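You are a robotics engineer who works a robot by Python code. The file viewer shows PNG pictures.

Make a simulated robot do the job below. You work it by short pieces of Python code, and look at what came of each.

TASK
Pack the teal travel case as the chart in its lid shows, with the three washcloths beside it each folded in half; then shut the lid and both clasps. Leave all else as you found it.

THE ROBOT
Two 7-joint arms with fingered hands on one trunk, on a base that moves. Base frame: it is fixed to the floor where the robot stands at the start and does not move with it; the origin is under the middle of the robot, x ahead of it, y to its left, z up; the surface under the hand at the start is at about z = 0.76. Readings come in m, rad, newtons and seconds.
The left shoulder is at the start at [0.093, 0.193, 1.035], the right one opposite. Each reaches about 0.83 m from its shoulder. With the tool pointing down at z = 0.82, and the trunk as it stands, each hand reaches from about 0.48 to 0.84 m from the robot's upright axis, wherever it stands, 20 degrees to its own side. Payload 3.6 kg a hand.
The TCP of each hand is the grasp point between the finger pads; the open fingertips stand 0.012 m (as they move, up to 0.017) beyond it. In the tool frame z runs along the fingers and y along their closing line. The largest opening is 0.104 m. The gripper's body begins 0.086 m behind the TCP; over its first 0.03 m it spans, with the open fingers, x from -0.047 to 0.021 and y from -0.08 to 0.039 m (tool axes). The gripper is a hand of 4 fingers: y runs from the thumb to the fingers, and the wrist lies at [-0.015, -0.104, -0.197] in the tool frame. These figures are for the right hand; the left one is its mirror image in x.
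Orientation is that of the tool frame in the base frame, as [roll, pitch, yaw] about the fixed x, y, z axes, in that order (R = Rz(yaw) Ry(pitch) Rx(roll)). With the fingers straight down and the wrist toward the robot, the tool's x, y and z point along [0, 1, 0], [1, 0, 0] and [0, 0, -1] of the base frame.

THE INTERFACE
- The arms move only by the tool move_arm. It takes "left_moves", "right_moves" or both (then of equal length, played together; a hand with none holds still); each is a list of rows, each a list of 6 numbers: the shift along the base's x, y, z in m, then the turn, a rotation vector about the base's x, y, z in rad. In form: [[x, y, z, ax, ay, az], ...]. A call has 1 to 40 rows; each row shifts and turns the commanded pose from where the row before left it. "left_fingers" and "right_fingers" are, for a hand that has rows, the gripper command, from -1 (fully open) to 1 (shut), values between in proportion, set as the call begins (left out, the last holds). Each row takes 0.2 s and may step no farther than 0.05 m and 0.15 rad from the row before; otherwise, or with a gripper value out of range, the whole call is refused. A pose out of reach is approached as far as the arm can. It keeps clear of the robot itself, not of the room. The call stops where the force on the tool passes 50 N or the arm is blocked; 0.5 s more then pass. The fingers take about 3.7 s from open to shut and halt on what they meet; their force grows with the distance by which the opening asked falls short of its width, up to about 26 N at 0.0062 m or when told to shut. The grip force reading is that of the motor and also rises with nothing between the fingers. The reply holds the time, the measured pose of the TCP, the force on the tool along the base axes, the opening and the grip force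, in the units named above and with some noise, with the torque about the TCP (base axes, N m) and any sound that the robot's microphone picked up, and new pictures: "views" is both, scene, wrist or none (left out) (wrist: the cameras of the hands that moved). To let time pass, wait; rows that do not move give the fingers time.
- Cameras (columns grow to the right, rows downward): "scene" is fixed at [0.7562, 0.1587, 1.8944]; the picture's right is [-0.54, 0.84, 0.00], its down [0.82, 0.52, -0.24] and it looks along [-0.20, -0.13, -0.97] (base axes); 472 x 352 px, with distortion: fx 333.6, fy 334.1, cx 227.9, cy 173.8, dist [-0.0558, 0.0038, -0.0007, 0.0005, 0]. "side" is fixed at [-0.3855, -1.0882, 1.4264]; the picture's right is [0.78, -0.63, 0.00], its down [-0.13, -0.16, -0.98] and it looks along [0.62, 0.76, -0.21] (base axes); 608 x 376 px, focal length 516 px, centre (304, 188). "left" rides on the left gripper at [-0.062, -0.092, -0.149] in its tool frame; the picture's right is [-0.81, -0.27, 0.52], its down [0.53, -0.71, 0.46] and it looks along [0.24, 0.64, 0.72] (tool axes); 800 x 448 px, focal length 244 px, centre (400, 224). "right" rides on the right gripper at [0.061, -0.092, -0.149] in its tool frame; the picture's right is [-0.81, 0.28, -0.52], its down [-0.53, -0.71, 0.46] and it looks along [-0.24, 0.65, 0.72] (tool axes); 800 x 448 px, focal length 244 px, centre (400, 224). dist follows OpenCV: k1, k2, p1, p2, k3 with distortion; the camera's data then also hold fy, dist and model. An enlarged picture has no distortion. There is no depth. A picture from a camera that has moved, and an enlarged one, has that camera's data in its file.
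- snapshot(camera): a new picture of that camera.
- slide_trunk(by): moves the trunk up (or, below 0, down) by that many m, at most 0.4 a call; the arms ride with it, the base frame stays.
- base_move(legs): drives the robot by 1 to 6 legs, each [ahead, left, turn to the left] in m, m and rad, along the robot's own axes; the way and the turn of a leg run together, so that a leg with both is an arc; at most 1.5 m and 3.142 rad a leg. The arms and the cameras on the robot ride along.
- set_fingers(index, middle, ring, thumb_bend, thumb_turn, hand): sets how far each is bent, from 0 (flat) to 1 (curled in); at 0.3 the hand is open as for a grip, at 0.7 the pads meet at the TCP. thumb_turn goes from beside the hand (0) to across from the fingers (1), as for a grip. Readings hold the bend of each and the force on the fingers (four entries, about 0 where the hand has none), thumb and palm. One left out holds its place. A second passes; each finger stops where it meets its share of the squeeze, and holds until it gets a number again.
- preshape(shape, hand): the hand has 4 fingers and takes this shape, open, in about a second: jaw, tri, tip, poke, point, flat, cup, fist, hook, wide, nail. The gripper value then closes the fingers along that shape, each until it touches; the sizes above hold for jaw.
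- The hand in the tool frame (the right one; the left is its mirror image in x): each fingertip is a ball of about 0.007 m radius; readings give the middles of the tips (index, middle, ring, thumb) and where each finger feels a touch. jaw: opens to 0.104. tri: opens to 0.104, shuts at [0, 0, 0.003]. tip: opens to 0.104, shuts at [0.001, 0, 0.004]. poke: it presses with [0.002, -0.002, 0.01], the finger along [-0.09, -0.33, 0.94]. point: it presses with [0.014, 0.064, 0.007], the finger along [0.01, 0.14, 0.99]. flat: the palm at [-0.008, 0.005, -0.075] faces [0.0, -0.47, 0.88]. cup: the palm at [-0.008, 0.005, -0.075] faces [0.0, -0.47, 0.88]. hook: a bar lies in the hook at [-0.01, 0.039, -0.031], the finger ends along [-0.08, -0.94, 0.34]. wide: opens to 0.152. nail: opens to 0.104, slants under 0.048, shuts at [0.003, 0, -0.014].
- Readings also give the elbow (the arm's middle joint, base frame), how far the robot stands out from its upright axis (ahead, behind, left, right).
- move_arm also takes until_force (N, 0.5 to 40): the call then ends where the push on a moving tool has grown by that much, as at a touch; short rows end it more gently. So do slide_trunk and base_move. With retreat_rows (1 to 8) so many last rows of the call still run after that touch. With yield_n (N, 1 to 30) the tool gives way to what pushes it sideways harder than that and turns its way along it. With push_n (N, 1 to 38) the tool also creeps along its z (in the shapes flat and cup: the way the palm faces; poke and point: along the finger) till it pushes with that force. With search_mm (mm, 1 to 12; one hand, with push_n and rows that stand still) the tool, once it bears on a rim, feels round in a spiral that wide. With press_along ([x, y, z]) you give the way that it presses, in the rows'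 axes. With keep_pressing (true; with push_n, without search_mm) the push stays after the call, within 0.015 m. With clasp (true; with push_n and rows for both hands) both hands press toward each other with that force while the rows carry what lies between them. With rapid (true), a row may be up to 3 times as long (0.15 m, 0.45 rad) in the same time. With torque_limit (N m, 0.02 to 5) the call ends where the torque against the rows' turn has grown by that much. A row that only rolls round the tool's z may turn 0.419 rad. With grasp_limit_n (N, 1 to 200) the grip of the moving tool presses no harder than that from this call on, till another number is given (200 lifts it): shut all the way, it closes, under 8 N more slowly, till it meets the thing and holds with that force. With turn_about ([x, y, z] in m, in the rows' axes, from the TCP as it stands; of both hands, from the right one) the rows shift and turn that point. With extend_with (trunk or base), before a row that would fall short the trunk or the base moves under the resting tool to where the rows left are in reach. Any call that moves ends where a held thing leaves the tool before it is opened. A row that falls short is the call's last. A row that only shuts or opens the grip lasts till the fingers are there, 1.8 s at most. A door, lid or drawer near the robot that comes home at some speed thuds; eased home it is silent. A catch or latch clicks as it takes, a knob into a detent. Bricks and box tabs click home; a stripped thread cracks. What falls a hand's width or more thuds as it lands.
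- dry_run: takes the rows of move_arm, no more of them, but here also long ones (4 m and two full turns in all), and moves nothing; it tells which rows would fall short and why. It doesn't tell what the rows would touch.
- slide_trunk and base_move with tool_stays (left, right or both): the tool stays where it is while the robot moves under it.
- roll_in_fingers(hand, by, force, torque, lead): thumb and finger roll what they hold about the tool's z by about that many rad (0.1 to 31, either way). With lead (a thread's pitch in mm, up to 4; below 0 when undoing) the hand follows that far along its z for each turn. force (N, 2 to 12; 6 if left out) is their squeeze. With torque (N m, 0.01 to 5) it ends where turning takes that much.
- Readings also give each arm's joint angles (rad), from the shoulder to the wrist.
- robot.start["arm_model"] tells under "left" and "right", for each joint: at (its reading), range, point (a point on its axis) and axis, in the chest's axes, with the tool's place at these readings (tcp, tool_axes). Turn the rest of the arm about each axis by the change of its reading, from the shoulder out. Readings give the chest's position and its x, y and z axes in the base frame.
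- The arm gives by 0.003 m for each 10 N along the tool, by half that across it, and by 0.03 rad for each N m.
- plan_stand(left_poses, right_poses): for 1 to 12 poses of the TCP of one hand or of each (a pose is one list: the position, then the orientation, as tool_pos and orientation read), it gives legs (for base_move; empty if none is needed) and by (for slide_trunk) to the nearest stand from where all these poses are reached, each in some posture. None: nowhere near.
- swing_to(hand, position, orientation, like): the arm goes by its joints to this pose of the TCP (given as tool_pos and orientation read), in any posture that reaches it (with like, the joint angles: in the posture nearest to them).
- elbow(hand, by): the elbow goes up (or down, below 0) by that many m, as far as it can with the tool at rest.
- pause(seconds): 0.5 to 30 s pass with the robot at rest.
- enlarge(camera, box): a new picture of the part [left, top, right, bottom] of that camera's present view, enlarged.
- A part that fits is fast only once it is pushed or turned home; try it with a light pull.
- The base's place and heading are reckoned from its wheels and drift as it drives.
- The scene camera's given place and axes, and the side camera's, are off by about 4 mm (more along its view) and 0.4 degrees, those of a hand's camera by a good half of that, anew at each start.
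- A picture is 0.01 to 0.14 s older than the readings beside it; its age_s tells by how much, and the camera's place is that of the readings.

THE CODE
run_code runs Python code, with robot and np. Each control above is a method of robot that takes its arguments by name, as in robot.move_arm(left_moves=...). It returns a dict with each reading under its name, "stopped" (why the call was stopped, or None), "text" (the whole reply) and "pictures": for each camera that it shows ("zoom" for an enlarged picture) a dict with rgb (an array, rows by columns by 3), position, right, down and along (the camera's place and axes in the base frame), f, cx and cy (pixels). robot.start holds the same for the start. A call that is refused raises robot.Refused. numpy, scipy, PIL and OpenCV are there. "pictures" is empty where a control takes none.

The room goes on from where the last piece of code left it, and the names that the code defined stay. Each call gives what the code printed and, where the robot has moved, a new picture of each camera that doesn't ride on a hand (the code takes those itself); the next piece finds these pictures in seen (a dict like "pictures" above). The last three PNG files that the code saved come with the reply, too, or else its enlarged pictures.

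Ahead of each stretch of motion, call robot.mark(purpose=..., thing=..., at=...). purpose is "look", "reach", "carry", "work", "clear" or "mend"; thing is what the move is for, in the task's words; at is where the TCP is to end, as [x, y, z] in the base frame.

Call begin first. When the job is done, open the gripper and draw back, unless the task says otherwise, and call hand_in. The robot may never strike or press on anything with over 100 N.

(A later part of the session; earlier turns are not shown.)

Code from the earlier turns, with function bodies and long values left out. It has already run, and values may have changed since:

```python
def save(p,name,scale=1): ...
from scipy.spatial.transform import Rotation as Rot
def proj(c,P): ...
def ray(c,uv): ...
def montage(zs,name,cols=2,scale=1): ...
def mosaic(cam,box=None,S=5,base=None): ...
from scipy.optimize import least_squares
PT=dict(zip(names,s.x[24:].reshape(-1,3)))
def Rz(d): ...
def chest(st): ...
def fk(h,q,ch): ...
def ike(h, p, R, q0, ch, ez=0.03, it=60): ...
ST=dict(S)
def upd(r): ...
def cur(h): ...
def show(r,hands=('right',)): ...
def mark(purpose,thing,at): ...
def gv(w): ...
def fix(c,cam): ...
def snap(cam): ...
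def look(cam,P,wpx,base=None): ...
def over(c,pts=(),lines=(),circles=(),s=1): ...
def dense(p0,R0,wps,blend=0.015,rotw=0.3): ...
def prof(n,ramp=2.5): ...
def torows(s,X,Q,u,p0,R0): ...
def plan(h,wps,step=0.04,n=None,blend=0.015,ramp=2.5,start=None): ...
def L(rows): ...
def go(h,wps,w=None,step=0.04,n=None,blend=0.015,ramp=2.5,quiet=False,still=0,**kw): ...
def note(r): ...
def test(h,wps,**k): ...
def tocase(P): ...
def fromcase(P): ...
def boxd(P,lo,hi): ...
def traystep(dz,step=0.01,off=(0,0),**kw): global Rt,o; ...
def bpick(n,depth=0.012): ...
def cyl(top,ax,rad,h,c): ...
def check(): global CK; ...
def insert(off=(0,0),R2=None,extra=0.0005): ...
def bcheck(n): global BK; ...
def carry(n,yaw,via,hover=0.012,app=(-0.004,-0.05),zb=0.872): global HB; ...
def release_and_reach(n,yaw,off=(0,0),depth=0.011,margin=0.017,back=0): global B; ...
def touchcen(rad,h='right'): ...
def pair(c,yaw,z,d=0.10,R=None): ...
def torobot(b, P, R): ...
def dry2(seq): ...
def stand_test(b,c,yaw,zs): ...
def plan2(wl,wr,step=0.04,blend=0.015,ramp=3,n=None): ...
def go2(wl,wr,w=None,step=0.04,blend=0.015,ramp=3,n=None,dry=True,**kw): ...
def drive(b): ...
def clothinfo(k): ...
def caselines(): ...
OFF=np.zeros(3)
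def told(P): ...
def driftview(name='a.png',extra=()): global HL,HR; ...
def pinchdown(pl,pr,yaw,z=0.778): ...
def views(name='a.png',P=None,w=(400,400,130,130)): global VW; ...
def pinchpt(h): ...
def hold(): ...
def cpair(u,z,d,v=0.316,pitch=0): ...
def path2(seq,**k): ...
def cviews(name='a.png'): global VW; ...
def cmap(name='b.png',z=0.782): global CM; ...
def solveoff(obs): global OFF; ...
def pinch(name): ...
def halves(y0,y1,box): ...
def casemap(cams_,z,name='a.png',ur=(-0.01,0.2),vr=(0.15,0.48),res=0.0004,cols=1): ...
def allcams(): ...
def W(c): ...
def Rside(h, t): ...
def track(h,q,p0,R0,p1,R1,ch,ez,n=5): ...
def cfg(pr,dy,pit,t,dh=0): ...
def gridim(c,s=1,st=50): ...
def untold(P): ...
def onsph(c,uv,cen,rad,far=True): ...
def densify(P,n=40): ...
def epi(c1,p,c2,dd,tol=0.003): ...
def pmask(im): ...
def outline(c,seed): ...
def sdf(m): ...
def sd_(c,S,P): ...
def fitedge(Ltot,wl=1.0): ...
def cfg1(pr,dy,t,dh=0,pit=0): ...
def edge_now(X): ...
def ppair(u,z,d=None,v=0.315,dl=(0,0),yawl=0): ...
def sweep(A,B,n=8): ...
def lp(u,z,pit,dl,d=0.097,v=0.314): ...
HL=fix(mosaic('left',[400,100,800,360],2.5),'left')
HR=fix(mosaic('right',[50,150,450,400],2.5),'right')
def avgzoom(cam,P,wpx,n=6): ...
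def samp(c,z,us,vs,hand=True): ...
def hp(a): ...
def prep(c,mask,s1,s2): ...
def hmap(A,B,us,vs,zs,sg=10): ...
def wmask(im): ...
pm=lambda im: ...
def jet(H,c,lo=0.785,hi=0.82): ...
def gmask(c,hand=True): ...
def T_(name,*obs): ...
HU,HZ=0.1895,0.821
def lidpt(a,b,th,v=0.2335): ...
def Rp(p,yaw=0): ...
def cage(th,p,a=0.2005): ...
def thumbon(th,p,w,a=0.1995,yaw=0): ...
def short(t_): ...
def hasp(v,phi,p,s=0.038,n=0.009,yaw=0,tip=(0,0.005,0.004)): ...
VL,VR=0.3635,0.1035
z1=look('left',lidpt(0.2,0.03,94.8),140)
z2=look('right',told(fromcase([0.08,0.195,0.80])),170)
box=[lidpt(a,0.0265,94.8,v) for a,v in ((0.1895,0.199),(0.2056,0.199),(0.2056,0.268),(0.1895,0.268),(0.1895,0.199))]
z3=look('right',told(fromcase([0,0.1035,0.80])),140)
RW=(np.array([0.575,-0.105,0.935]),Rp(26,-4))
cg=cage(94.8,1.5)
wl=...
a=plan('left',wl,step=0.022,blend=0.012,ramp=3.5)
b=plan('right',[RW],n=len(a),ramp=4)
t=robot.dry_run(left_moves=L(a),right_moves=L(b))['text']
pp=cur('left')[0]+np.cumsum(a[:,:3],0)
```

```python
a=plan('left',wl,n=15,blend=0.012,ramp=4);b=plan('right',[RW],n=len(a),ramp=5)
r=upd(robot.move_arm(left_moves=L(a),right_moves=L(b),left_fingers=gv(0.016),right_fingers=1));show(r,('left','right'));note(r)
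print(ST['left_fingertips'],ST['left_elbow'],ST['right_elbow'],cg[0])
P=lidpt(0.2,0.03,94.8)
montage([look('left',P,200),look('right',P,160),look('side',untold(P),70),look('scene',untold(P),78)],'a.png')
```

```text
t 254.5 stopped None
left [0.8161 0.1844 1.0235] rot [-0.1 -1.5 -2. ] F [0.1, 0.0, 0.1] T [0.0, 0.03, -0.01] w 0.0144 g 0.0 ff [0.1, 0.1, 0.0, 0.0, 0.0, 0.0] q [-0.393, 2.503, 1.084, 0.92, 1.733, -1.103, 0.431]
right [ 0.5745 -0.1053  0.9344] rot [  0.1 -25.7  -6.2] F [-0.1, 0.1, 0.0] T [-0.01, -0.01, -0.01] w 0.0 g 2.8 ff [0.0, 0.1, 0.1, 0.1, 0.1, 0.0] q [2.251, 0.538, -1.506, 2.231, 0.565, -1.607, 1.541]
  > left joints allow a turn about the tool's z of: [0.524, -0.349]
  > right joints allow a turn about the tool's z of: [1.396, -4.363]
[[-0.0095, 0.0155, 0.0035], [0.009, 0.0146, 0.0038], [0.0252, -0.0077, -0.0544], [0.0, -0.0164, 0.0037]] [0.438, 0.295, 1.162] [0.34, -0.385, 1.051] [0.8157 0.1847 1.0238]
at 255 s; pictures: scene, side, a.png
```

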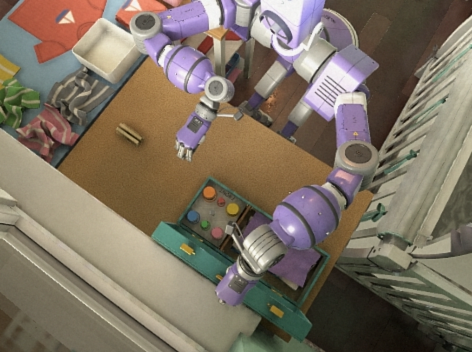

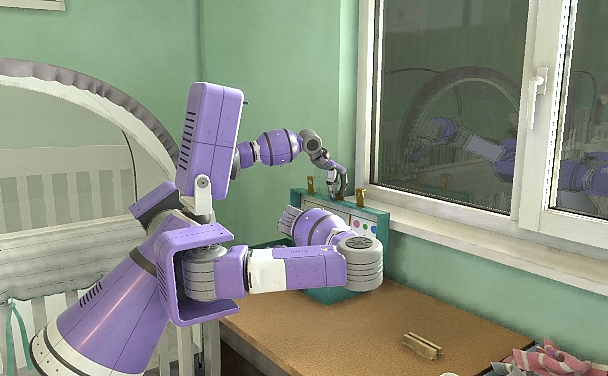

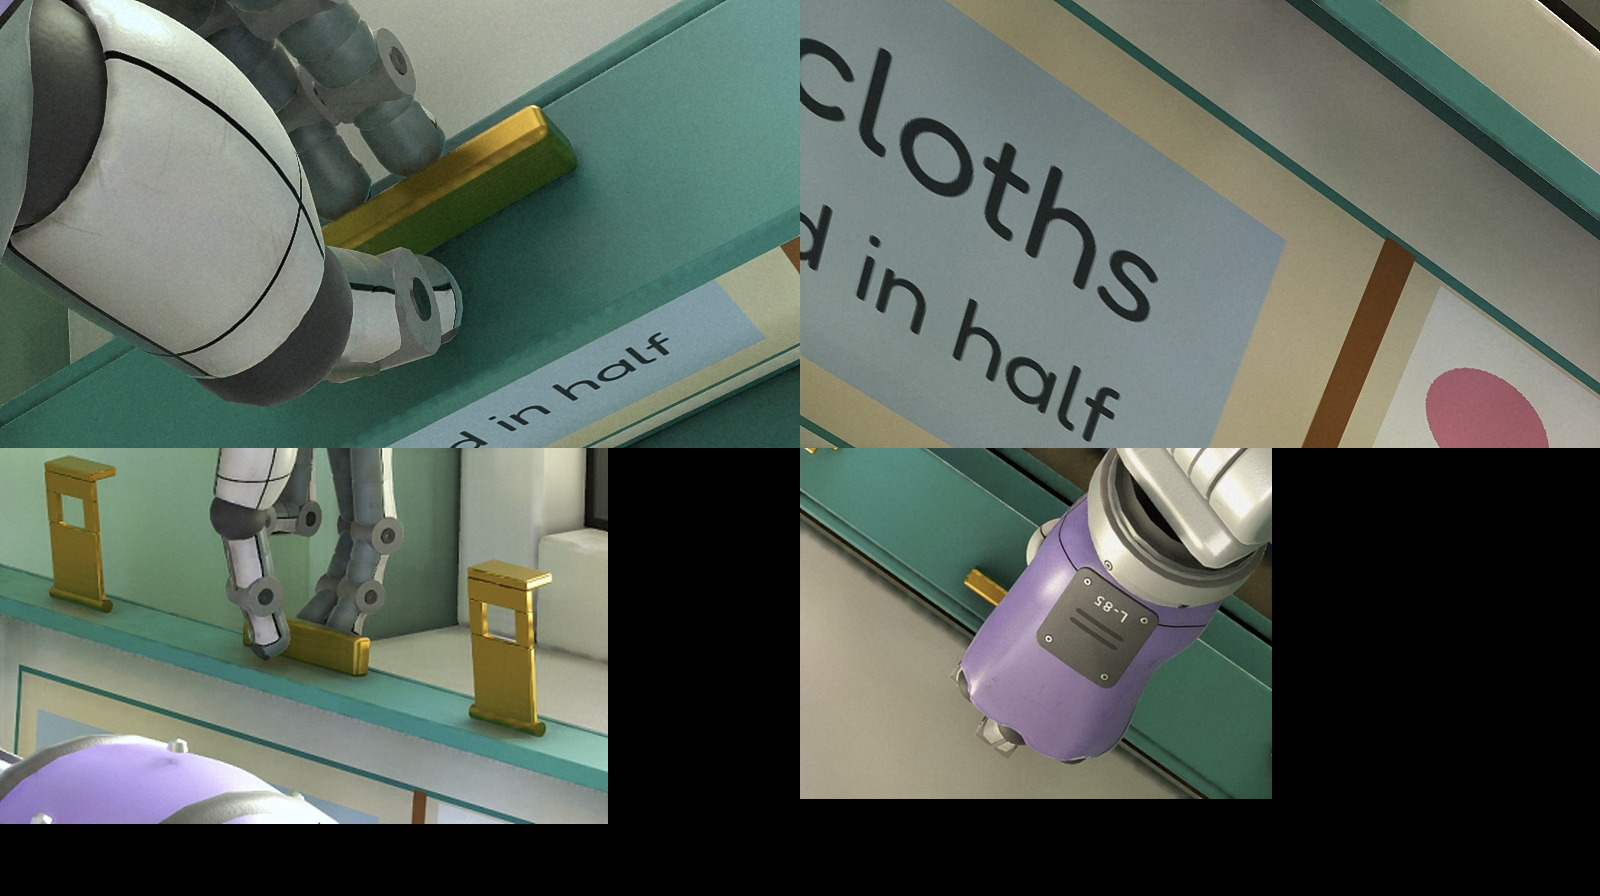

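```python
p,R=cur('left');F=np.array(ST['left_fingertips']);tips=untold(p+F@R.T);print(tocase(tips))
z=look('side',tips[3],30)
def ball(c,P,r=0.007):
    a=np.linspace(0,2*np.pi,30);return P+r*(np.outer(np.cos(a),c['right'])+np.outer(np.sin(a),c['down']))
foot=tips[3].copy();foot[2]=1.0085
box=[untold(lidpt(a,0.0265,94.8,v)) for a,v in ((0.1895,0.199),(0.2056,0.199),(0.2056,0.268),(0.1895,0.268),(0.1895,0.199))]
save(over(z,pts=[foot],lines=[ball(z,tips[i]) for i in (0,1,3)]+[box],s=1.6),'a.png',1)
```

```text
[[0.252  0.2237 1.0204]
 [0.2512 0.2422 1.0201]
 [0.2274 0.2586 1.0776]
 [0.2202 0.2333 1.0194]]
at 255 s; pictures: a.png
```

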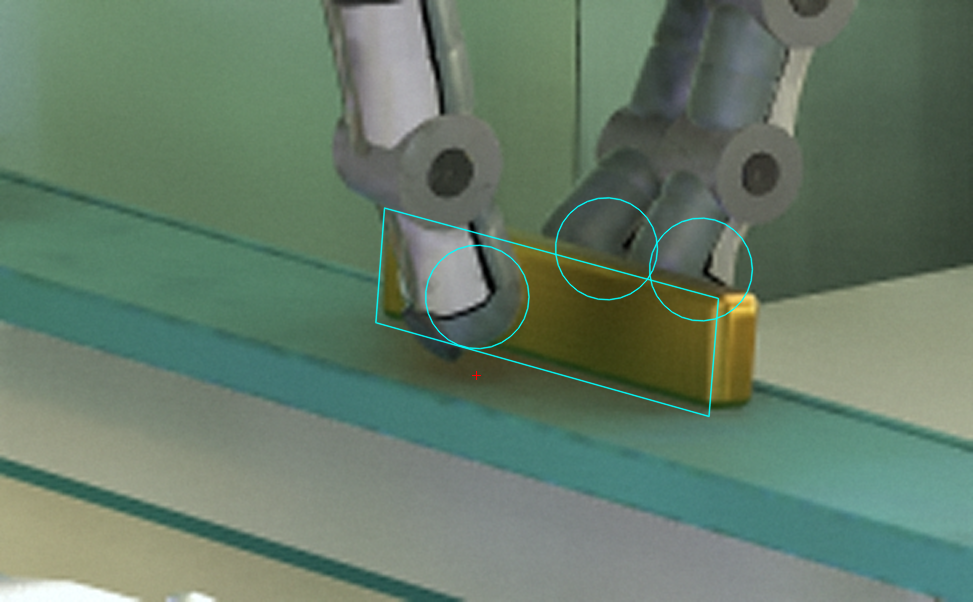

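```python
def cage(th,p,a=0.2005):
    R=Rp(p);return lidpt(a,0.030,th)-R@np.array([0,-0.0005,0.0037]),R
ths=np.linspace(93,55,14);wl=[cage(th,max(1.5,90-th) if th<85 else 1.5+(93-th)*0.42,a=0.2005+0.001*max(0,(th-87)/6)) for th in ths]
mark('work','lid of the travel case',thumbon(0,54,0.042,yaw=-24)[0])
test('left',wl,step=0.013,blend=0.003,ramp=3)
r=go('left',wl,step=0.013,blend=0.003,ramp=3,still=2)
print(ST['left_fingertips'],ST['left_elbow'],r.get('left_touch'),r.get('sound'))
P=lidpt(0.2,0.03,55)
montage([look('left',P,200),snap('right'),look('side',untold(P),70),look('scene',untold(P),160)],'a.png')
```

```text
17 rows: every row is in reach
t 258.5 stopped None
left [0.6768 0.1893 1.0059] rot [  0.1 -35.1  -1.6] F [-0.1, -0.7, -0.4] T [0.06, 0.02, 0.07] w 0.0168 g 0.1 ff [0.0, 0.0, 0.0, 0.1, 0.7, 0.0] q [-0.112, 1.847, 0.916, 2.244, 0.604, -1.091, 1.408]
  > left_mean force: [-0.14, -0.7, -0.4]
  > left_touch: [-, -, -, [0.0, -0.0101, 0.0033]]
  > right_mean force: [-0.14, -0.05, -0.1]
  > left joints allow a turn about the tool's z of: [3.84, -1.745]
[[-0.0074, 0.0152, 0.004], [0.009, 0.0146, 0.0038], [0.0252, -0.0077, -0.0544], [-0.0007, -0.0171, 0.0031]] [0.321, 0.452, 1.102] [None, None, None, [0.0, -0.0101, 0.0033]] None
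at 258 s; pictures: scene, side, a.png
```

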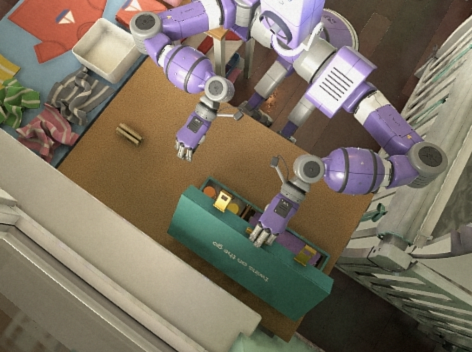

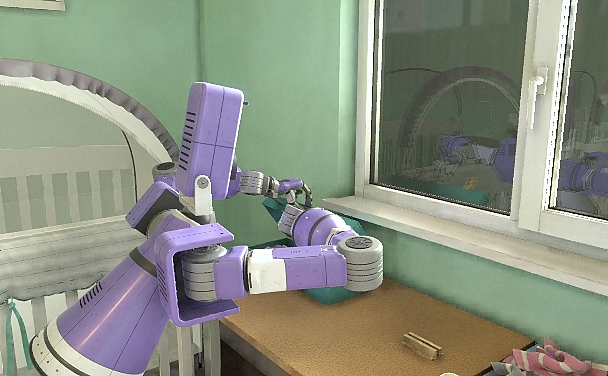

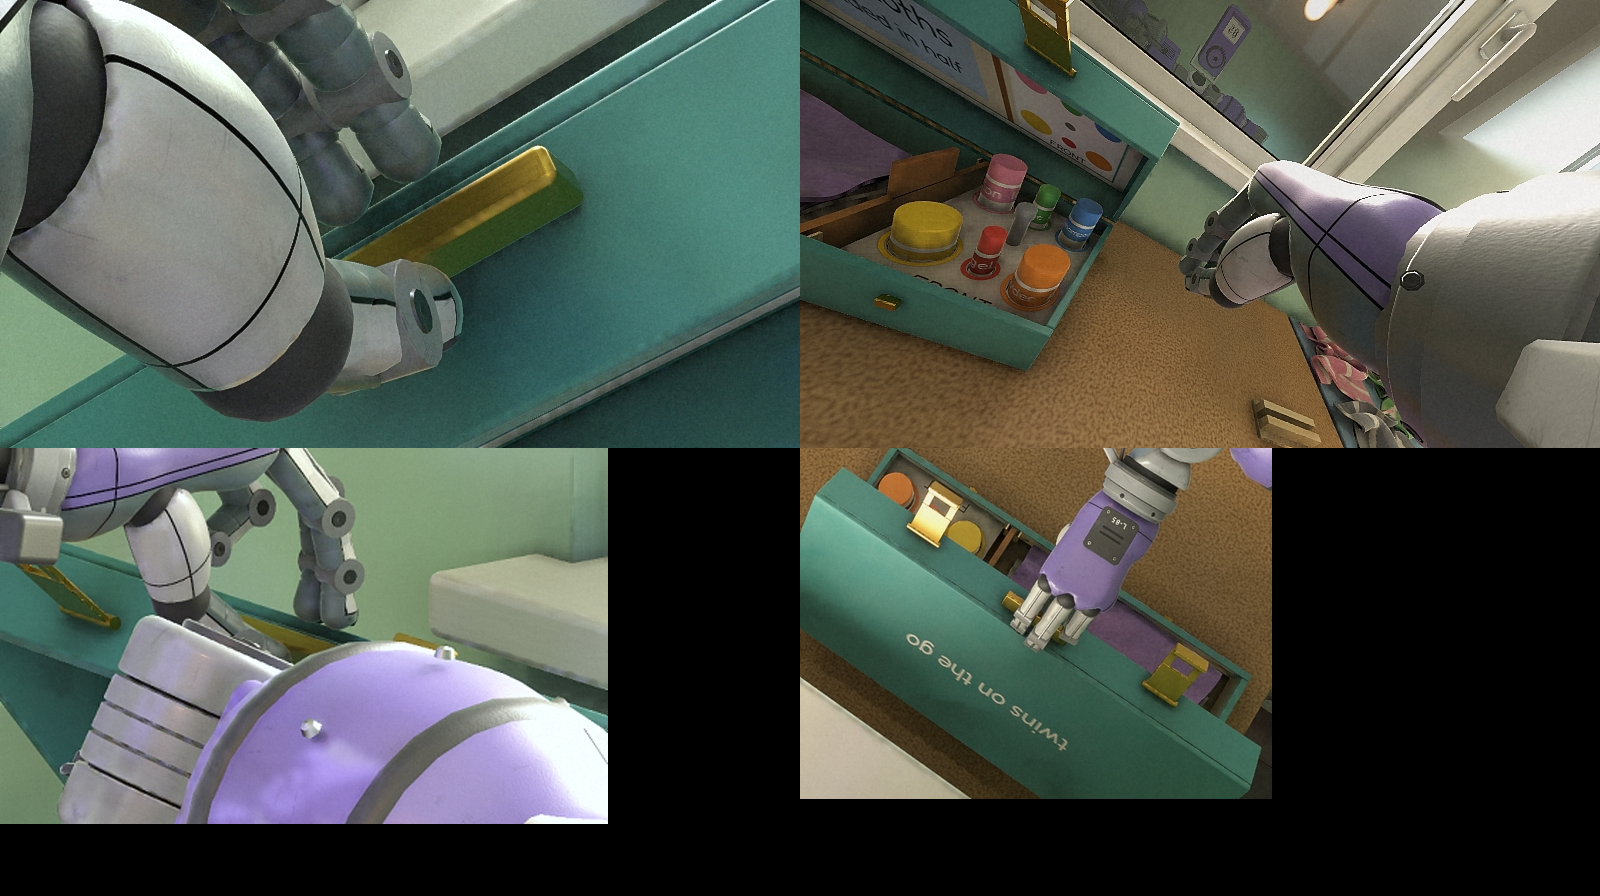

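```python
def thumbon(th,p,w,a=0.2005,yaw=0,b=0.0193):
    R=Rp(p,yaw);return lidpt(a,b,th)-R@np.array([-0.0005,-(w/2+0.0086),0.0036]),R
p,R=cur('left');tb_=tocase(untold(p+R@np.array(ST['left_fingertips'][3])))[0];du,dz=tb_[0]-HU,tb_[2]-HZ
rr=np.hypot(du,dz);print('thumb radius',rr,'angle',np.degrees(np.arctan2(dz,-du))-np.degrees(np.arcsin(0.0193/rr)))
ths=np.array([50,46,42,38,34,30,25,20,15,10,5,0]);
pit=np.interp(ths,[0,12,25,35,44,53.4],[54,54,52,48.5,43,35]);ww=np.interp(ths,[44,53.4],[0.042,0.017])
for YW in (-14,-20,-26):
    yw=np.interp(ths,[0,10,44],[YW,YW*0.85,0])
    wl=[thumbon(t,q,w,yaw=y) for t,q,w,y in zip(ths,pit,ww,yw)]+[thumbon(0,54,0.042,yaw=YW,b=0.0153)]
    out=(wl[-1][0]+Rz(-2)@np.array([-0.018,0.004,0]),wl[-1][1])
    rows=plan('left',wl+[out],step=0.013,blend=0.003,ramp=4)
    t=robot.dry_run(left_moves=L(rows))['text'];print(YW,len(rows),t[:150])
```

```text
thumb radius 0.20178279767274454 angle 53.27464461684625
-14 21 left hand would fall short: row 9, 10, 11, 13 (row 9: joint 4 at its end (1 is at the shoulder); short by 0.007 m and 0.017 rad; another posture of th
-20 21 left hand would fall short: row 10 (row 10: joint 4 at its end (1 is at the shoulder); short by 0.007 m and 0.017 rad; another posture of the arm reac
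-26 21 every row is in reach
left fingertips at the last pose, as now bent (base frame): [[0.571, 0.179, 0.872], [0.579, 0.194, 0.872], [0.533, 0.236, 0.889]
at 258 s; pictures: scene, side
```

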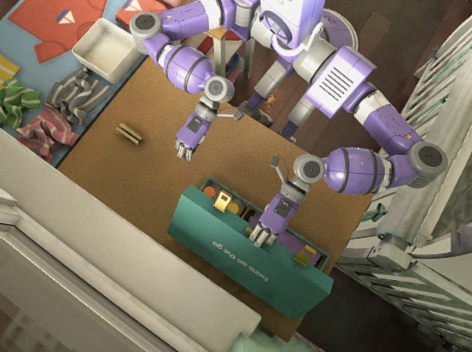

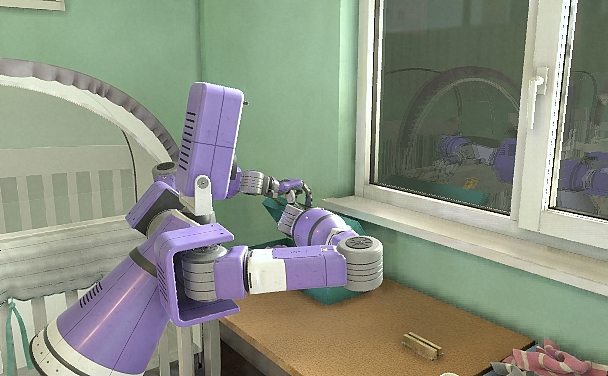

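```python
CHn=chest(ST);q0=np.array(ST['left_joint angles'])
def qpath(h,wl,q,ez):
    out=[]
    for p_,R_ in wl:
        q,e=ike(h,p_,R_,q,CHn,ez,it=30);out.append(np.r_[q,e,fk(h,q,CHn)[2][3]])
    return np.array(out)
for nm,pit,yw in [('A',np.interp(ths,[0,12,25,35,44,53.4],[54,54,52,48.5,43,35]),np.interp(ths,[0,10,44],[-26,-22,0])),
                  ('B',np.interp(ths,[0,12,25,35,44,53.4],[54,52,48,45,41,35]),np.interp(ths,[0,20,32,53.4],[-28,-28,-22,0])),
                  ('C',np.interp(ths,[0,12,25,35,44,53.4],[54,52,48,45,41,35]),np.interp(ths,[0,20,32,53.4],[-22,-22,-17,0]))]:
    wl=[thumbon(t,q,w,yaw=y) for t,q,w,y in zip(ths,pit,ww,yw)]
    Qs=qpath('left',wl,q0,0.067);print(nm,'q4',np.round(Qs[:,3],2),'q6',np.round(Qs[:,5],2),'q5',np.round(Qs[:,4],2),'q7',np.round(Qs[-1,6],2),'elbow',np.round(Qs[-1,8:],3))
```

```text
A q4 [2.3  2.36 2.41 2.46 2.48 2.48 2.48 2.48 2.47 2.43 2.4  2.35] q6 [-1.08 -1.09 -1.08 -1.03 -0.97 -0.88 -0.79 -0.72 -0.67 -0.62 -0.61 -0.62] q5 [ 0.51  0.38  0.25  0.1   0.04 -0.08 -0.29 -0.46 -0.65 -0.85 -1.01 -1.16] q7 2.4 elbow [0.218 0.493 1.027]
B q4 [2.28 2.31 2.34 2.36 2.37 2.37 2.38 2.37 2.38 2.37 2.36 2.33] q6 [-0.99 -0.88 -0.76 -0.75 -0.6  -0.49 -0.37 -0.31 -0.38 -0.45 -0.51 -0.58] q5 [ 0.55  0.46  0.35  0.48  0.43  0.37  0.12 -0.39 -0.79 -0.98 -1.12 -1.23] q7 2.48 elbow [0.216 0.493 1.028]
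C q4 [2.28 2.32 2.36 2.39 2.41 2.42 2.44 2.44 2.44 2.44 2.42 2.4 ] q6 [-1.01 -0.93 -0.84 -0.81 -0.7  -0.61 -0.55 -0.51 -0.55 -0.6  -0.65 -0.71] q5 [ 0.54  0.45  0.33  0.35  0.25  0.09 -0.12 -0.37 -0.59 -0.77 -0.91 -1.03] q7 2.27 elbow [0.223 0.492 1.026]
at 258 s; pictures: none, as the robot has not moved
```

```python
pit=np.interp(ths,[0,12,25,35,44,53.4],[54,52,48,45,41,35]);yw=np.interp(ths,[0,20,32,53.4],[-25,-25,-20,0])
wl=[thumbon(t,q,w,yaw=y,a=0.2008) for t,q,w,y in zip(ths,pit,ww,yw)]
test('left',wl[:9],step=0.014,blend=0.003,ramp=2.5)
r=go('left',wl[:9],w=0.042,step=0.014,blend=0.003,ramp=2.5)
print(ST['left_fingertips'],ST['left_elbow'],r.get('left_touch'))
P=lidpt(0.2,0.03,15)
montage([look('left',P,260),snap('right'),look('side',untold(P),100),look('scene',untold(P),260)],'a.png')
```

```text
15 rows: every row is in reach
t 261.8 stopped None
left [0.5941 0.1856 0.9172] rot [ -0.2 -50.9 -27.1] F [-1.0, -0.5, -2.1] T [0.03, -0.01, 0.08] w 0.0424 g 0.2 ff [0.0, 0.0, 0.1, 0.0, 2.5, 0.1] q [-0.145, 1.182, 0.63, 2.41, 0.047, -0.332, 1.201]
  > left_touch: [-, -, -, [0.0011, -0.0244, -0.0005]]
  > left joints allow a turn about the tool's z of: [4.363, -0.349]
[[-0.0084, 0.0287, 0.0041], [0.0092, 0.0279, 0.0041], [0.0252, -0.0077, -0.0544], [0.0004, -0.0298, 0.003]] [0.183, 0.483, 0.945] [None, None, None, [0.0011, -0.0244, -0.0005]]
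at 262 s; pictures: scene, side, a.png
```

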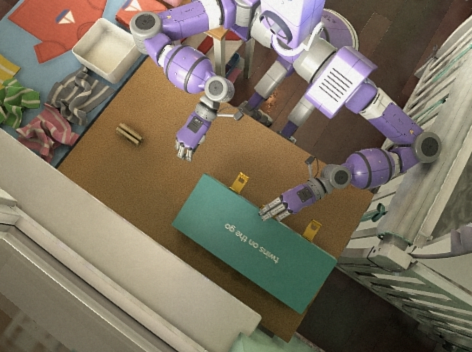

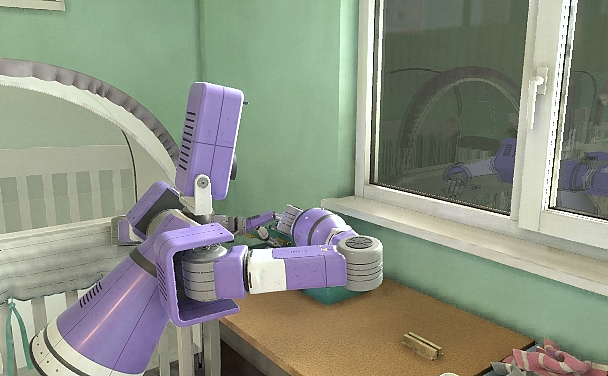

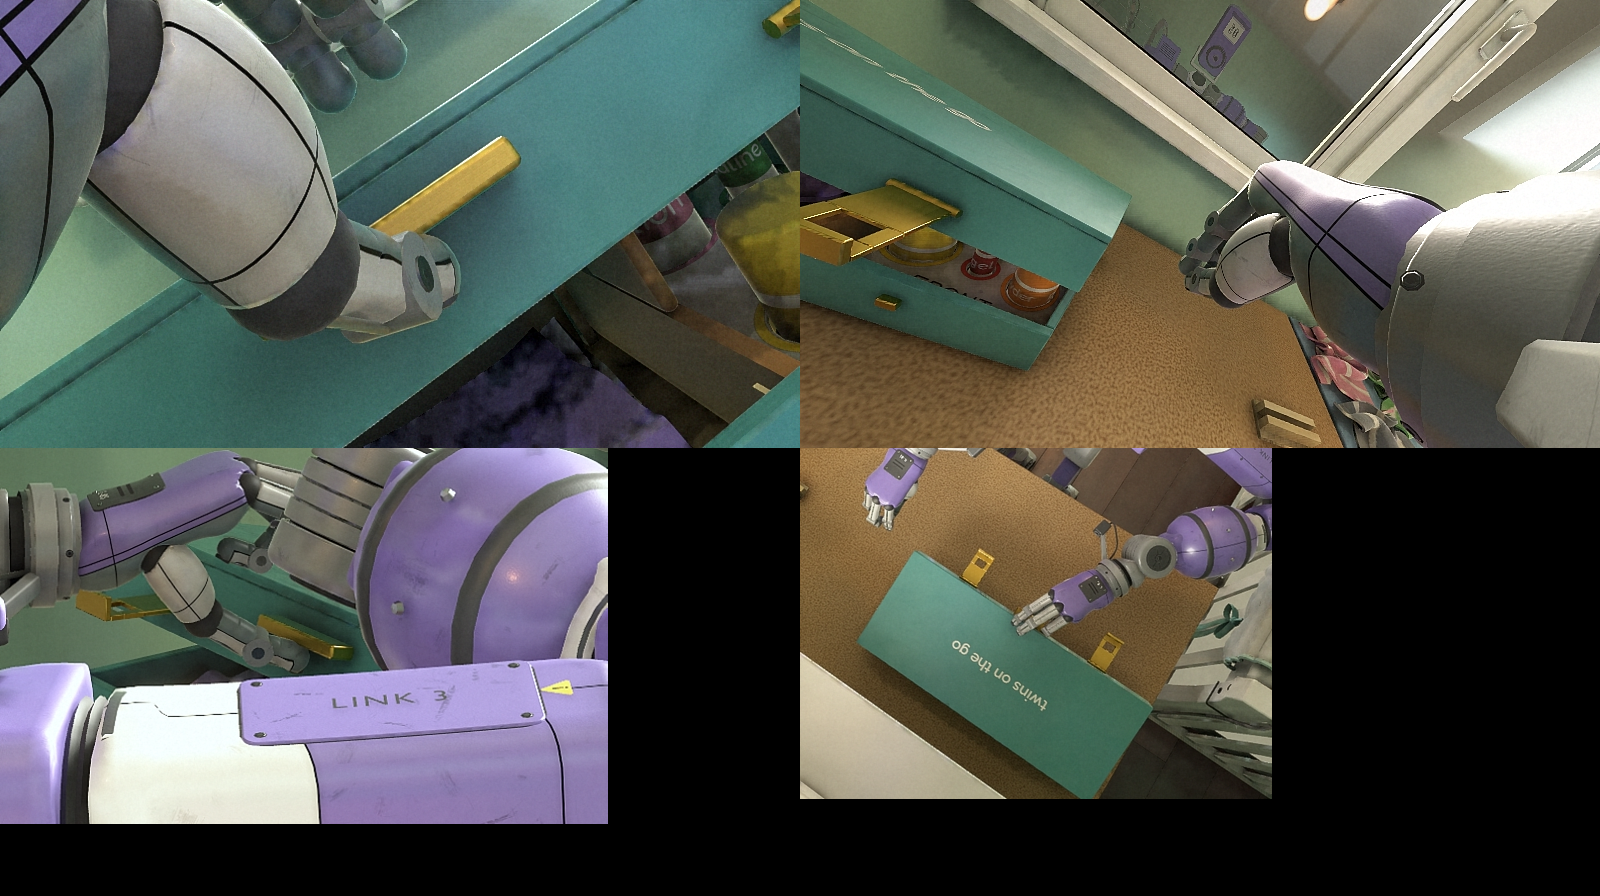

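```python
el=untold(ST['left_elbow'])
sc=snap('scene');u,v=proj(sc,el)[0];print(u,v,el)
E1=fix(mosaic('scene',[u-75,v-75,472,v+110],5),'scene')
E2=look('side',el,130)
rail=[np.array([[x,y,0.955] for x in (0.0,0.55)]) for y in (0.53,0.56)]
E1o=dict(E1);E1o['rgb']=over(E1,pts=[el],lines=rail,circles=[(el,0.05)])
save(gridim(E1o),'a.png',1);save(over(E2,pts=[el],lines=rail,s=1.5),'b.png',1)
```

```text
420.3556179812392 149.54278870073387 [0.179  0.4935 0.945 ]
at 262 s; pictures: a.png, b.png
```

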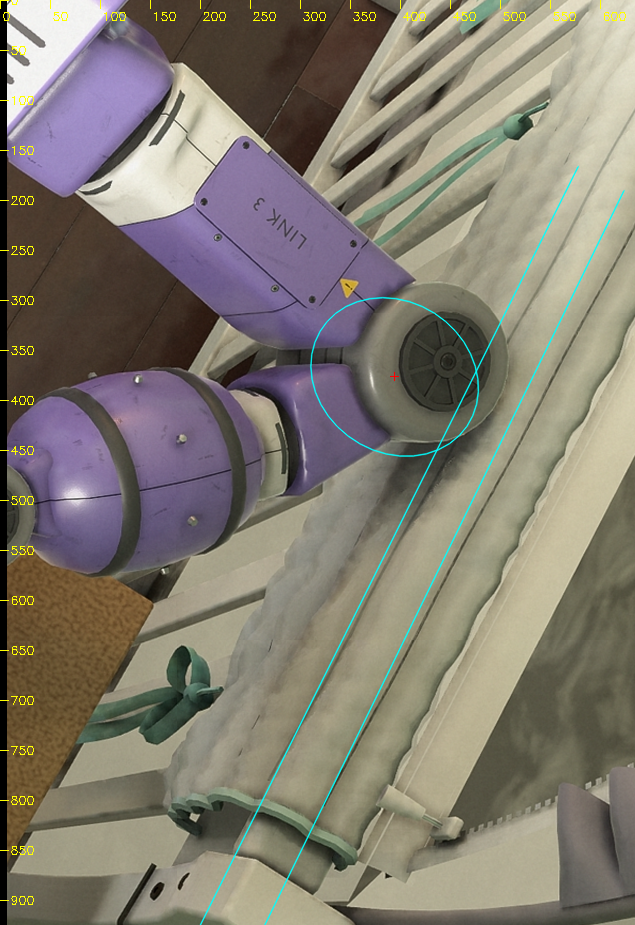

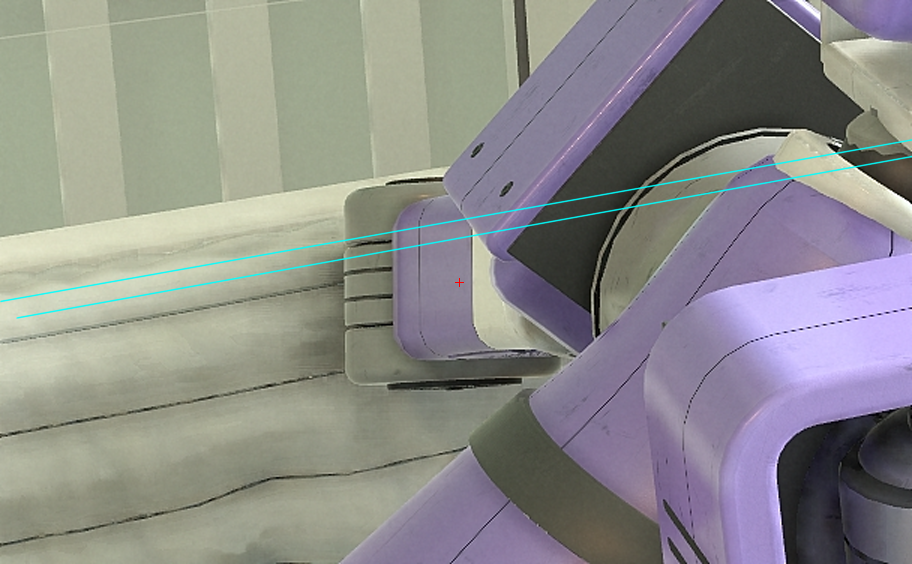

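```python
print('commanded',wl[8][0],'measured',cur('left')[0],np.degrees(Rot.from_matrix(cur('left')[1]@wl[8][1].T).as_rotvec()))
def plane(c,a,b):
    n=np.cross(ray(c,a),ray(c,b));n/=np.linalg.norm(n);return n,n@c['position']
def line2(pa,pb,x=0.18):
    A=np.array([pa[0][1:],pb[0][1:]]);b=np.array([pa[1]-pa[0][0]*x,pb[1]-pb[0][0]*x]);return np.linalg.solve(A,b)
sS={'top outline':((0,237),(440,170)),'seam1':((0,342),(343,287)),'seam2':((0,436),(343,374)),'seam3':((0,545),(460,452))}
sC={'A':((300,810),(560,340)),'near edge':((262,800),(450,455)),'B dashed':((265,730),(290,680)),'hem':((165,800),(390,440))}
for k,(a,b) in sS.items():
    pa=plane(E2,np.array(a)/1.5,np.array(b)/1.5)
    print(k,{k2:(np.round(line2(pa,plane(E1,c,d),0.2),3).tolist(),np.round(line2(pa,plane(E1,c,d),0.0),3).tolist()) for k2,(c,d) in sC.items()})
CHn=chest(ST);q0=np.array(ST['left_joint angles']);_,_,pts,axs=fk('left',q0,CHn);print(np.round(pts,3),np.round(axs[3],2))
p,R=cur('left')
for ez in (-0.2,-0.15,-0.09,-0.03,0.03,0.08):
    def f(q):
        pp,RR,pts,_=fk('left',q,CHn);return np.r_[(p-pp)*100,30*Rot.from_matrix(R@RR.T).as_rotvec(),(pts[3][2]-pts[1][2]-ez)*30]
    q=least_squares(f,q0).x;print(ez,np.round(q,2),np.round(fk('left',q,CHn)[2][3],3))
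```

```text
commanded [0.5946 0.1856 0.9169] measured [0.5941 0.1856 0.9172] [-0.0273  0.1985 -0.4044]
top outline {'A': ([0.549, 0.984], [0.558, 0.985]), 'near edge': ([0.525, 0.99], [0.531, 0.992]), 'B dashed': ([0.498, 0.997], [0.496, 1.001]), 'hem': ([0.492, 0.999], [0.508, 0.998])}
seam1 {'A': ([0.571, 0.928], [0.579, 0.931]), 'near edge': ([0.545, 0.936], [0.551, 0.94]), 'B dashed': ([0.518, 0.944], [0.516, 0.95]), 'hem': ([0.508, 0.947], [0.524, 0.947])}
seam2 {'A': ([0.591, 0.881], [0.599, 0.882]), 'near edge': ([0.563, 0.889], [0.569, 0.891]), 'B dashed': ([0.536, 0.898], [0.533, 0.903]), 'hem': ([0.523, 0.902], [0.539, 0.901])}
seam3 {'A': ([0.614, 0.823], [0.623, 0.823]), 'near edge': ([0.585, 0.833], [0.591, 0.834]), 'B dashed': ([0.557, 0.843], [0.555, 0.846]), 'hem': ([0.54, 0.848], [0.557, 0.846])}
[[0.16  0.117 1.035]
 [0.174 0.183 1.035]
 [0.168 0.273 1.01 ]
 [0.183 0.483 0.945]
 [0.268 0.437 0.944]
 [0.406 0.299 0.96 ]
 [0.455 0.274 0.958]] [-0.17 -0.28 -0.95]
-0.2 [ 0.27  0.82  0.48  2.41  0.83 -0.55  0.21] [0.178 0.424 0.835]
-0.15 [ 0.11  0.99  0.51  2.41  0.57 -0.41  0.57] [0.177 0.458 0.885]
-0.09 [-0.14  1.18  0.63  2.41  0.05 -0.33  1.2 ] [0.183 0.483 0.945]
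-0.03 [-0.64  1.33  1.    2.41 -0.48 -0.38  1.83] [0.197 0.494 1.005]
0.03 [-1.63  1.36  1.86  2.41 -0.8  -0.52  2.25] [0.217 0.492 1.065]
0.08 [-2.26  1.26  2.39  2.41 -0.93 -0.68  2.48] [0.24  0.479 1.115]
at 262 s; pictures: none, as the robot has not moved
```

```python
B1=fix(mosaic('scene',[130,0,380,120],4),'scene');B2=fix(mosaic('side',[0,200,330,376],3),'side')
b0=untold([ST['robot x, y, heading'][0],ST['robot x, y, heading'][1],0])
save(over(B1,circles=[(b0+[0,0,0.1],0.29),(b0+[0,0,0.1],0.26)],lines=[np.array([[-0.4,-0.31,z],[0.06,-0.31,z]]) for z in (0.1,0.76)]),'a.png',1);save(B2['rgb'],'b.png',1)
print(ST['stands out'])
for b in [(0.04,-0.02,-12),(0.02,-0.012,-18),(0.015,-0.01,-20),(0.025,-0.015,-16)]:
    tb=lambda c_:torobot(b,*c_)
    RWb=cur('right')
    seq=[(tb(cur('left')),RWb)]+[(tb(thumbon(th,p,0.042,yaw=-22)),RWb) for th,p in ((8,53),(0,54))]
    s2=[(tb((thumbon(0,54,0.042,yaw=-22)[0]+[-0.02,0.02,0],Rp(50,-22))),RWb)]+[(tb(hasp(VL,f,46,n=n,yaw=-4)),tb(hasp(VR,f,46,n=n))) for f,n in ((79,0.03),(79,0.015),(50,0.012),(25,0.01),(0,0.009))]
    sh=np.array([b[0],b[1],0])+Rz(b[2])@Rz(12.15)@(np.array([0.174,0.183,0])-[0.0425,0.0183,0])
    print(b,short(dry2(seq+s2)),'left shoulder',np.round(sh,3))
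```

```text
[0.58, 0.29, 0.56, 0.39]
(0.04, -0.02, -12) ok left shoulder [0.171 0.145 0.   ]
(0.02, -0.012, -18) ok left shoulder [0.168 0.138 0.   ]
(0.015, -0.01, -20) ok left shoulder [0.168 0.135 0.   ]
(0.025, -0.015, -16) ok left shoulder [0.167 0.14  0.   ]
at 262 s; pictures: scene, side, a.png, b.png
```

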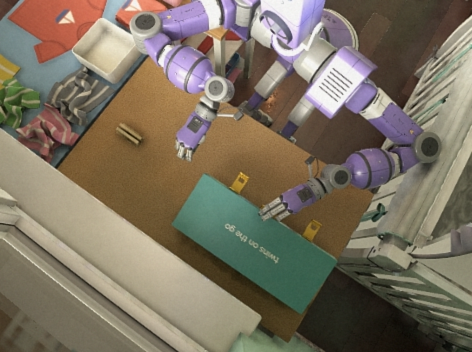

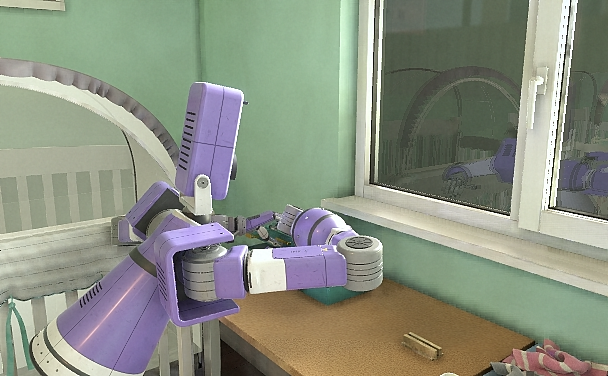

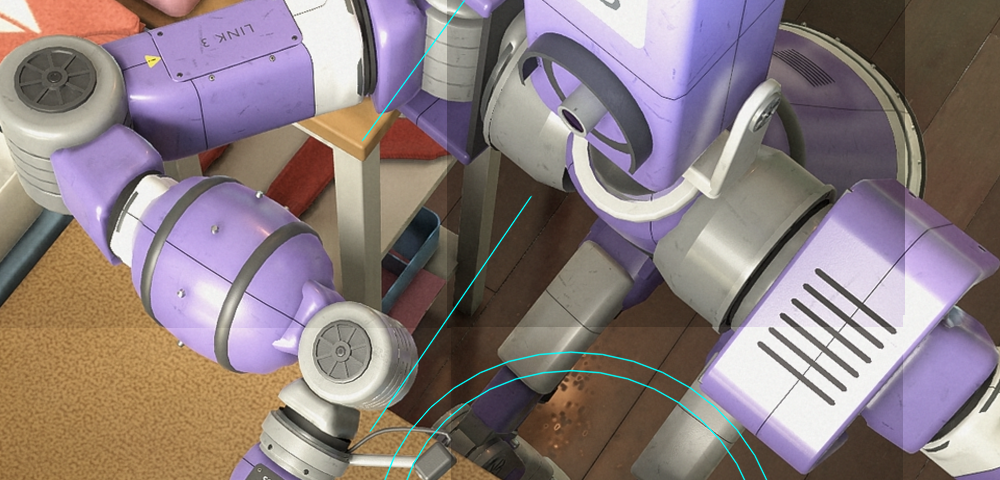

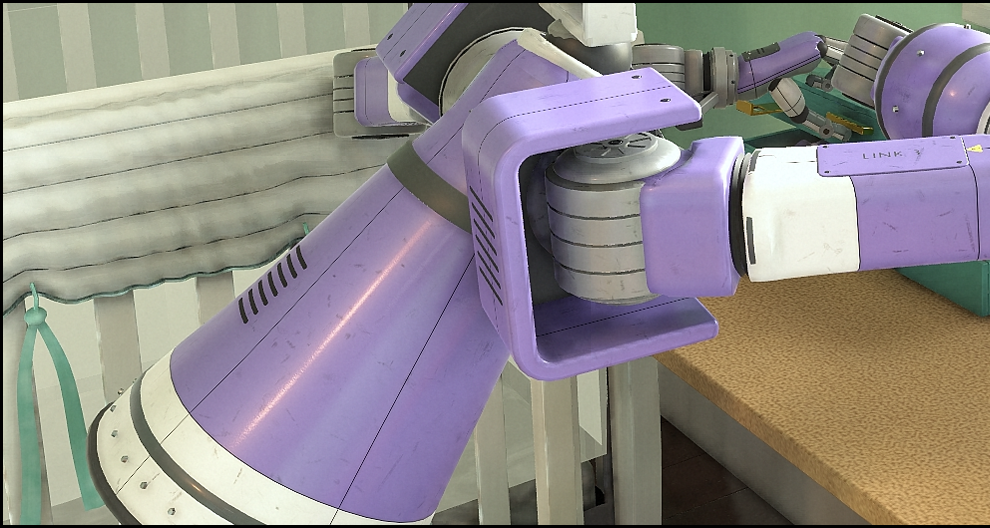

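```python
def drive2(b,**kw):
    x,y,th=ST['robot x, y, heading'];d=Rz(np.degrees(th)).T@np.array([b[0]-x,b[1]-y,0]);a=np.radians(b[2])-th
    if abs(a)>1e-3:
        M=np.array([[np.sin(a),np.cos(a)-1],[1-np.cos(a),np.sin(a)]])/a;d[:2]=np.linalg.solve(M,d[:2])
    r=upd(robot.base_move(legs=[[float(d[0]),float(d[1]),float(a)]],**kw));show(r,('left','right'));note(r);print('base',ST['robot x, y, heading']);return r
zb=look('left',P,260)
mark('mend','lid of the travel case',cur('left')[0])
r=drive2((0.033,-0.022,-13.5),tool_stays='left')
print(ST['left_fingertips'],ST['left_elbow'],r.get('left_touch'))
montage([zb,look('left',P,260),look('side',untold(ST['left_elbow']),130),look('scene',untold(ST['left_elbow']),200)],'a.png')
```

```text
t 263.7 stopped None
left [0.595  0.1863 0.9166] rot [ -0.  -51.1 -27.3] F [-1.2, -1.4, -2.5] T [0.01, -0.06, 0.14] w 0.042 g 0.0 ff [0.1, 0.0, 0.1, 0.0, 2.7, 0.0] q [-0.367, 1.129, 0.869, 2.311, 0.157, -0.154, 1.127]
right [ 0.5627 -0.1572  0.9351] rot [  0.  -25.6  -7.5] F [-0.1, 0.0, -0.2] T [-0.01, -0.03, 0.0] w 0.0 g 2.6 ff [0.0, 0.0, 0.0, 0.1, 0.0, 0.0] q [2.253, 0.538, -1.504, 2.231, 0.569, -1.609, 1.539]
  > left_touch: [-, -, -, [0.0014, -0.0241, -0.0015]]
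base [0.0333, -0.022, -0.236]
[[-0.0084, 0.0287, 0.0041], [0.0092, 0.0279, 0.0041], [0.0252, -0.0077, -0.0544], [0.0002, -0.0301, 0.0026]] [0.156, 0.444, 0.958] [None, None, None, [0.0014, -0.0241, -0.0015]]
at 264 s; pictures: scene, side, a.png
```

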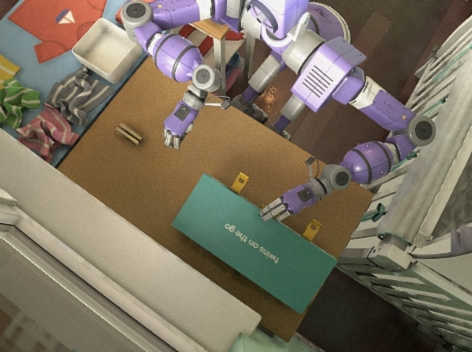

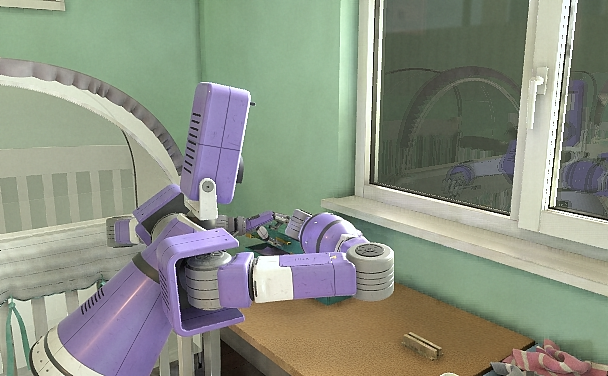

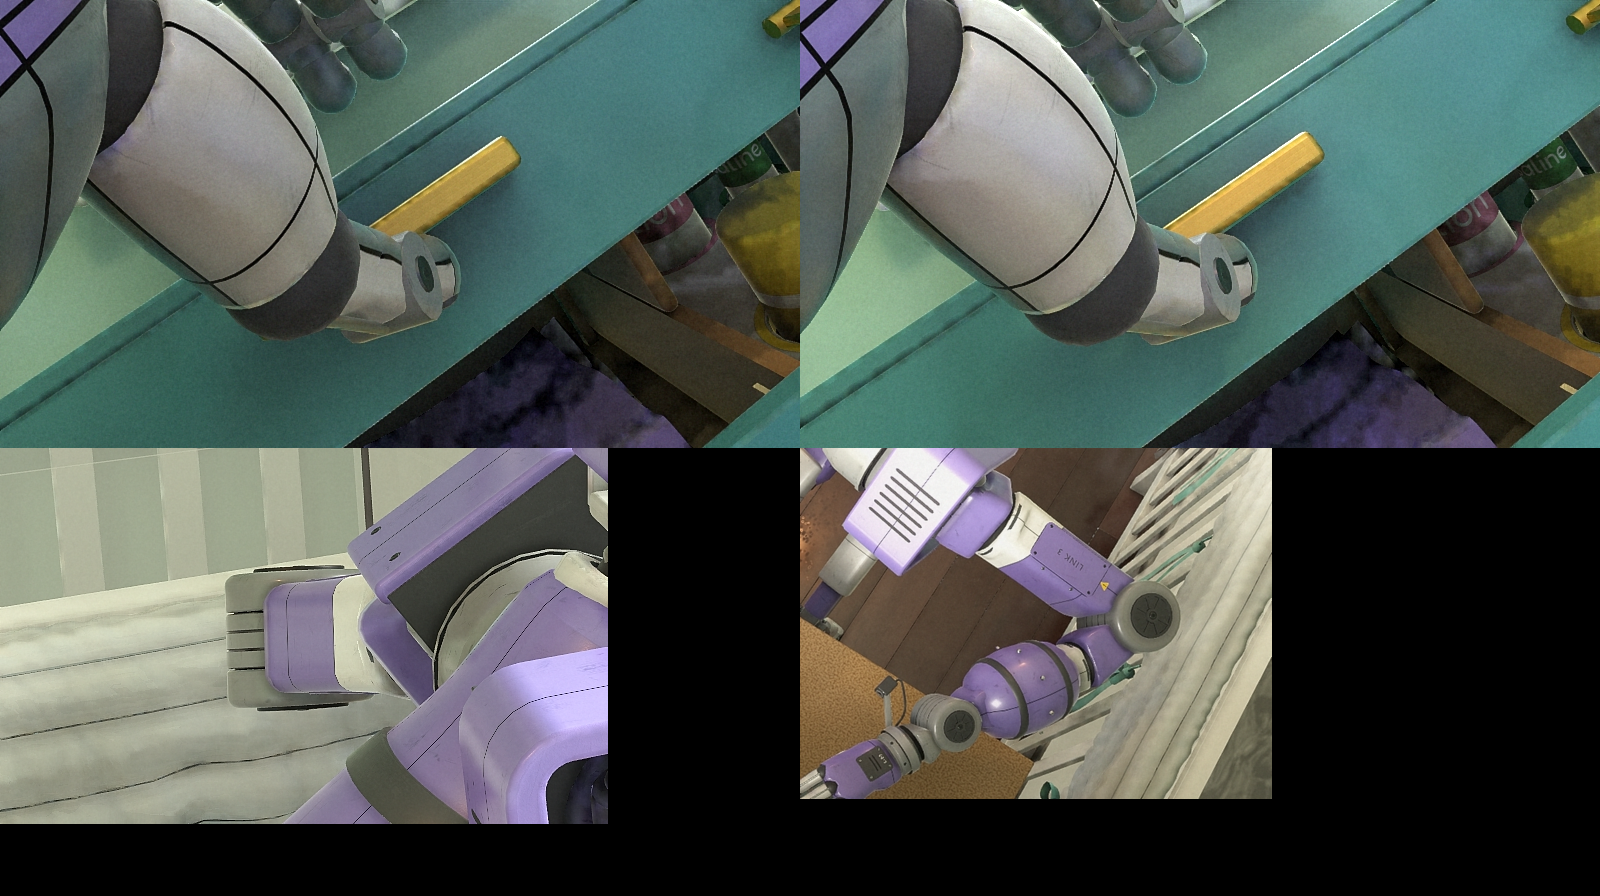

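```python
wl=[thumbon(t,q,0.042,yaw=y,a=0.2013) for t,q,y in ((11,52,-24),(7,53,-22.5),(3,53.7,-21),(0,54,-20))]+[thumbon(0,54,0.042,yaw=-20,a=0.2013,b=0.0148)]
mark('work','lid of the travel case',wl[-1][0])
p0,R0=cur('left');s,X,Qq=dense(p0,R0,wl,0.003)
stp=np.array([3,6,8,8,8,7,5.5,4,3,2.2,2,2,2]);fr=np.cumsum(stp)/stp.sum()
print(np.round(prof(5,2),2))
rows=torows(s,X,Qq,fr if len(prof(5,2))==5 else np.r_[0,fr],p0,R0)
print(np.round(np.linalg.norm(rows[:,:3],axis=1),4),robot.dry_run(left_moves=L(rows))['text'][:60])
```

```text
[0.   0.1  0.35 0.65 0.9  1.  ]
[0.0028 0.0056 0.0075 0.0075 0.0075 0.0066 0.0051 0.0037 0.0028 0.0021 0.0019 0.0019 0.0019] every row is in reach
left fingertips at the last pose, as n
at 264 s; pictures: scene, side
```

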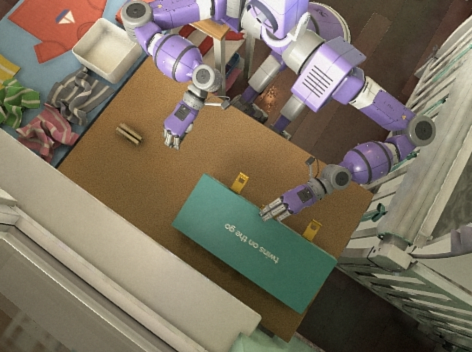

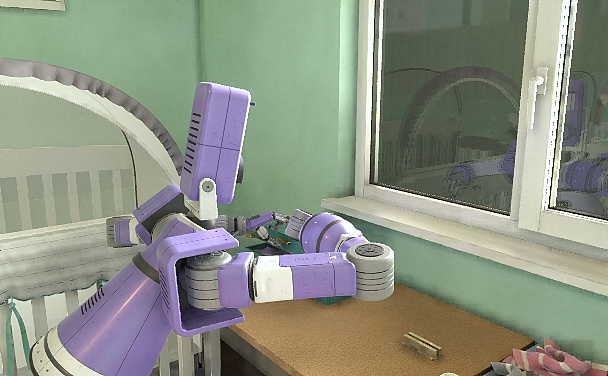

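```python
r=upd(robot.move_arm(left_moves=L(rows)));show(r,('left',));note(r)
print(ST['left_fingertips'],ST['left_elbow'],r.get('left_touch'))
P=lidpt(0.2,0.03,0)
montage([snap('left'),snap('right'),look('side',untold(P),120),look('scene',untold(P),260)],'a.png')
```

```text
t 266.5 stopped None
left [0.5816 0.1874 0.8624] rot [  0.  -54.1 -22. ] F [-0.1, -0.7, -1.0] T [0.03, -0.03, 0.09] w 0.0408 g 0.1 ff [0.0, 0.0, 0.0, 0.1, 1.1, 0.1] q [-0.119, 0.873, 0.536, 2.323, -0.047, -0.166, 1.026]
  > left_touch: [-, -, -, [0.0002, -0.0237, -0.0052]]
  > left joints allow a turn about the tool's z of: [4.189, -0.698]
[[-0.0084, 0.0287, 0.0041], [0.0092, 0.0279, 0.0041], [0.0252, -0.0077, -0.0544], [0.0008, -0.0284, 0.0031]] [0.121, 0.408, 0.879] [None, None, None, [0.0002, -0.0237, -0.0052]]
at 267 s; pictures: scene, side, a.png
```

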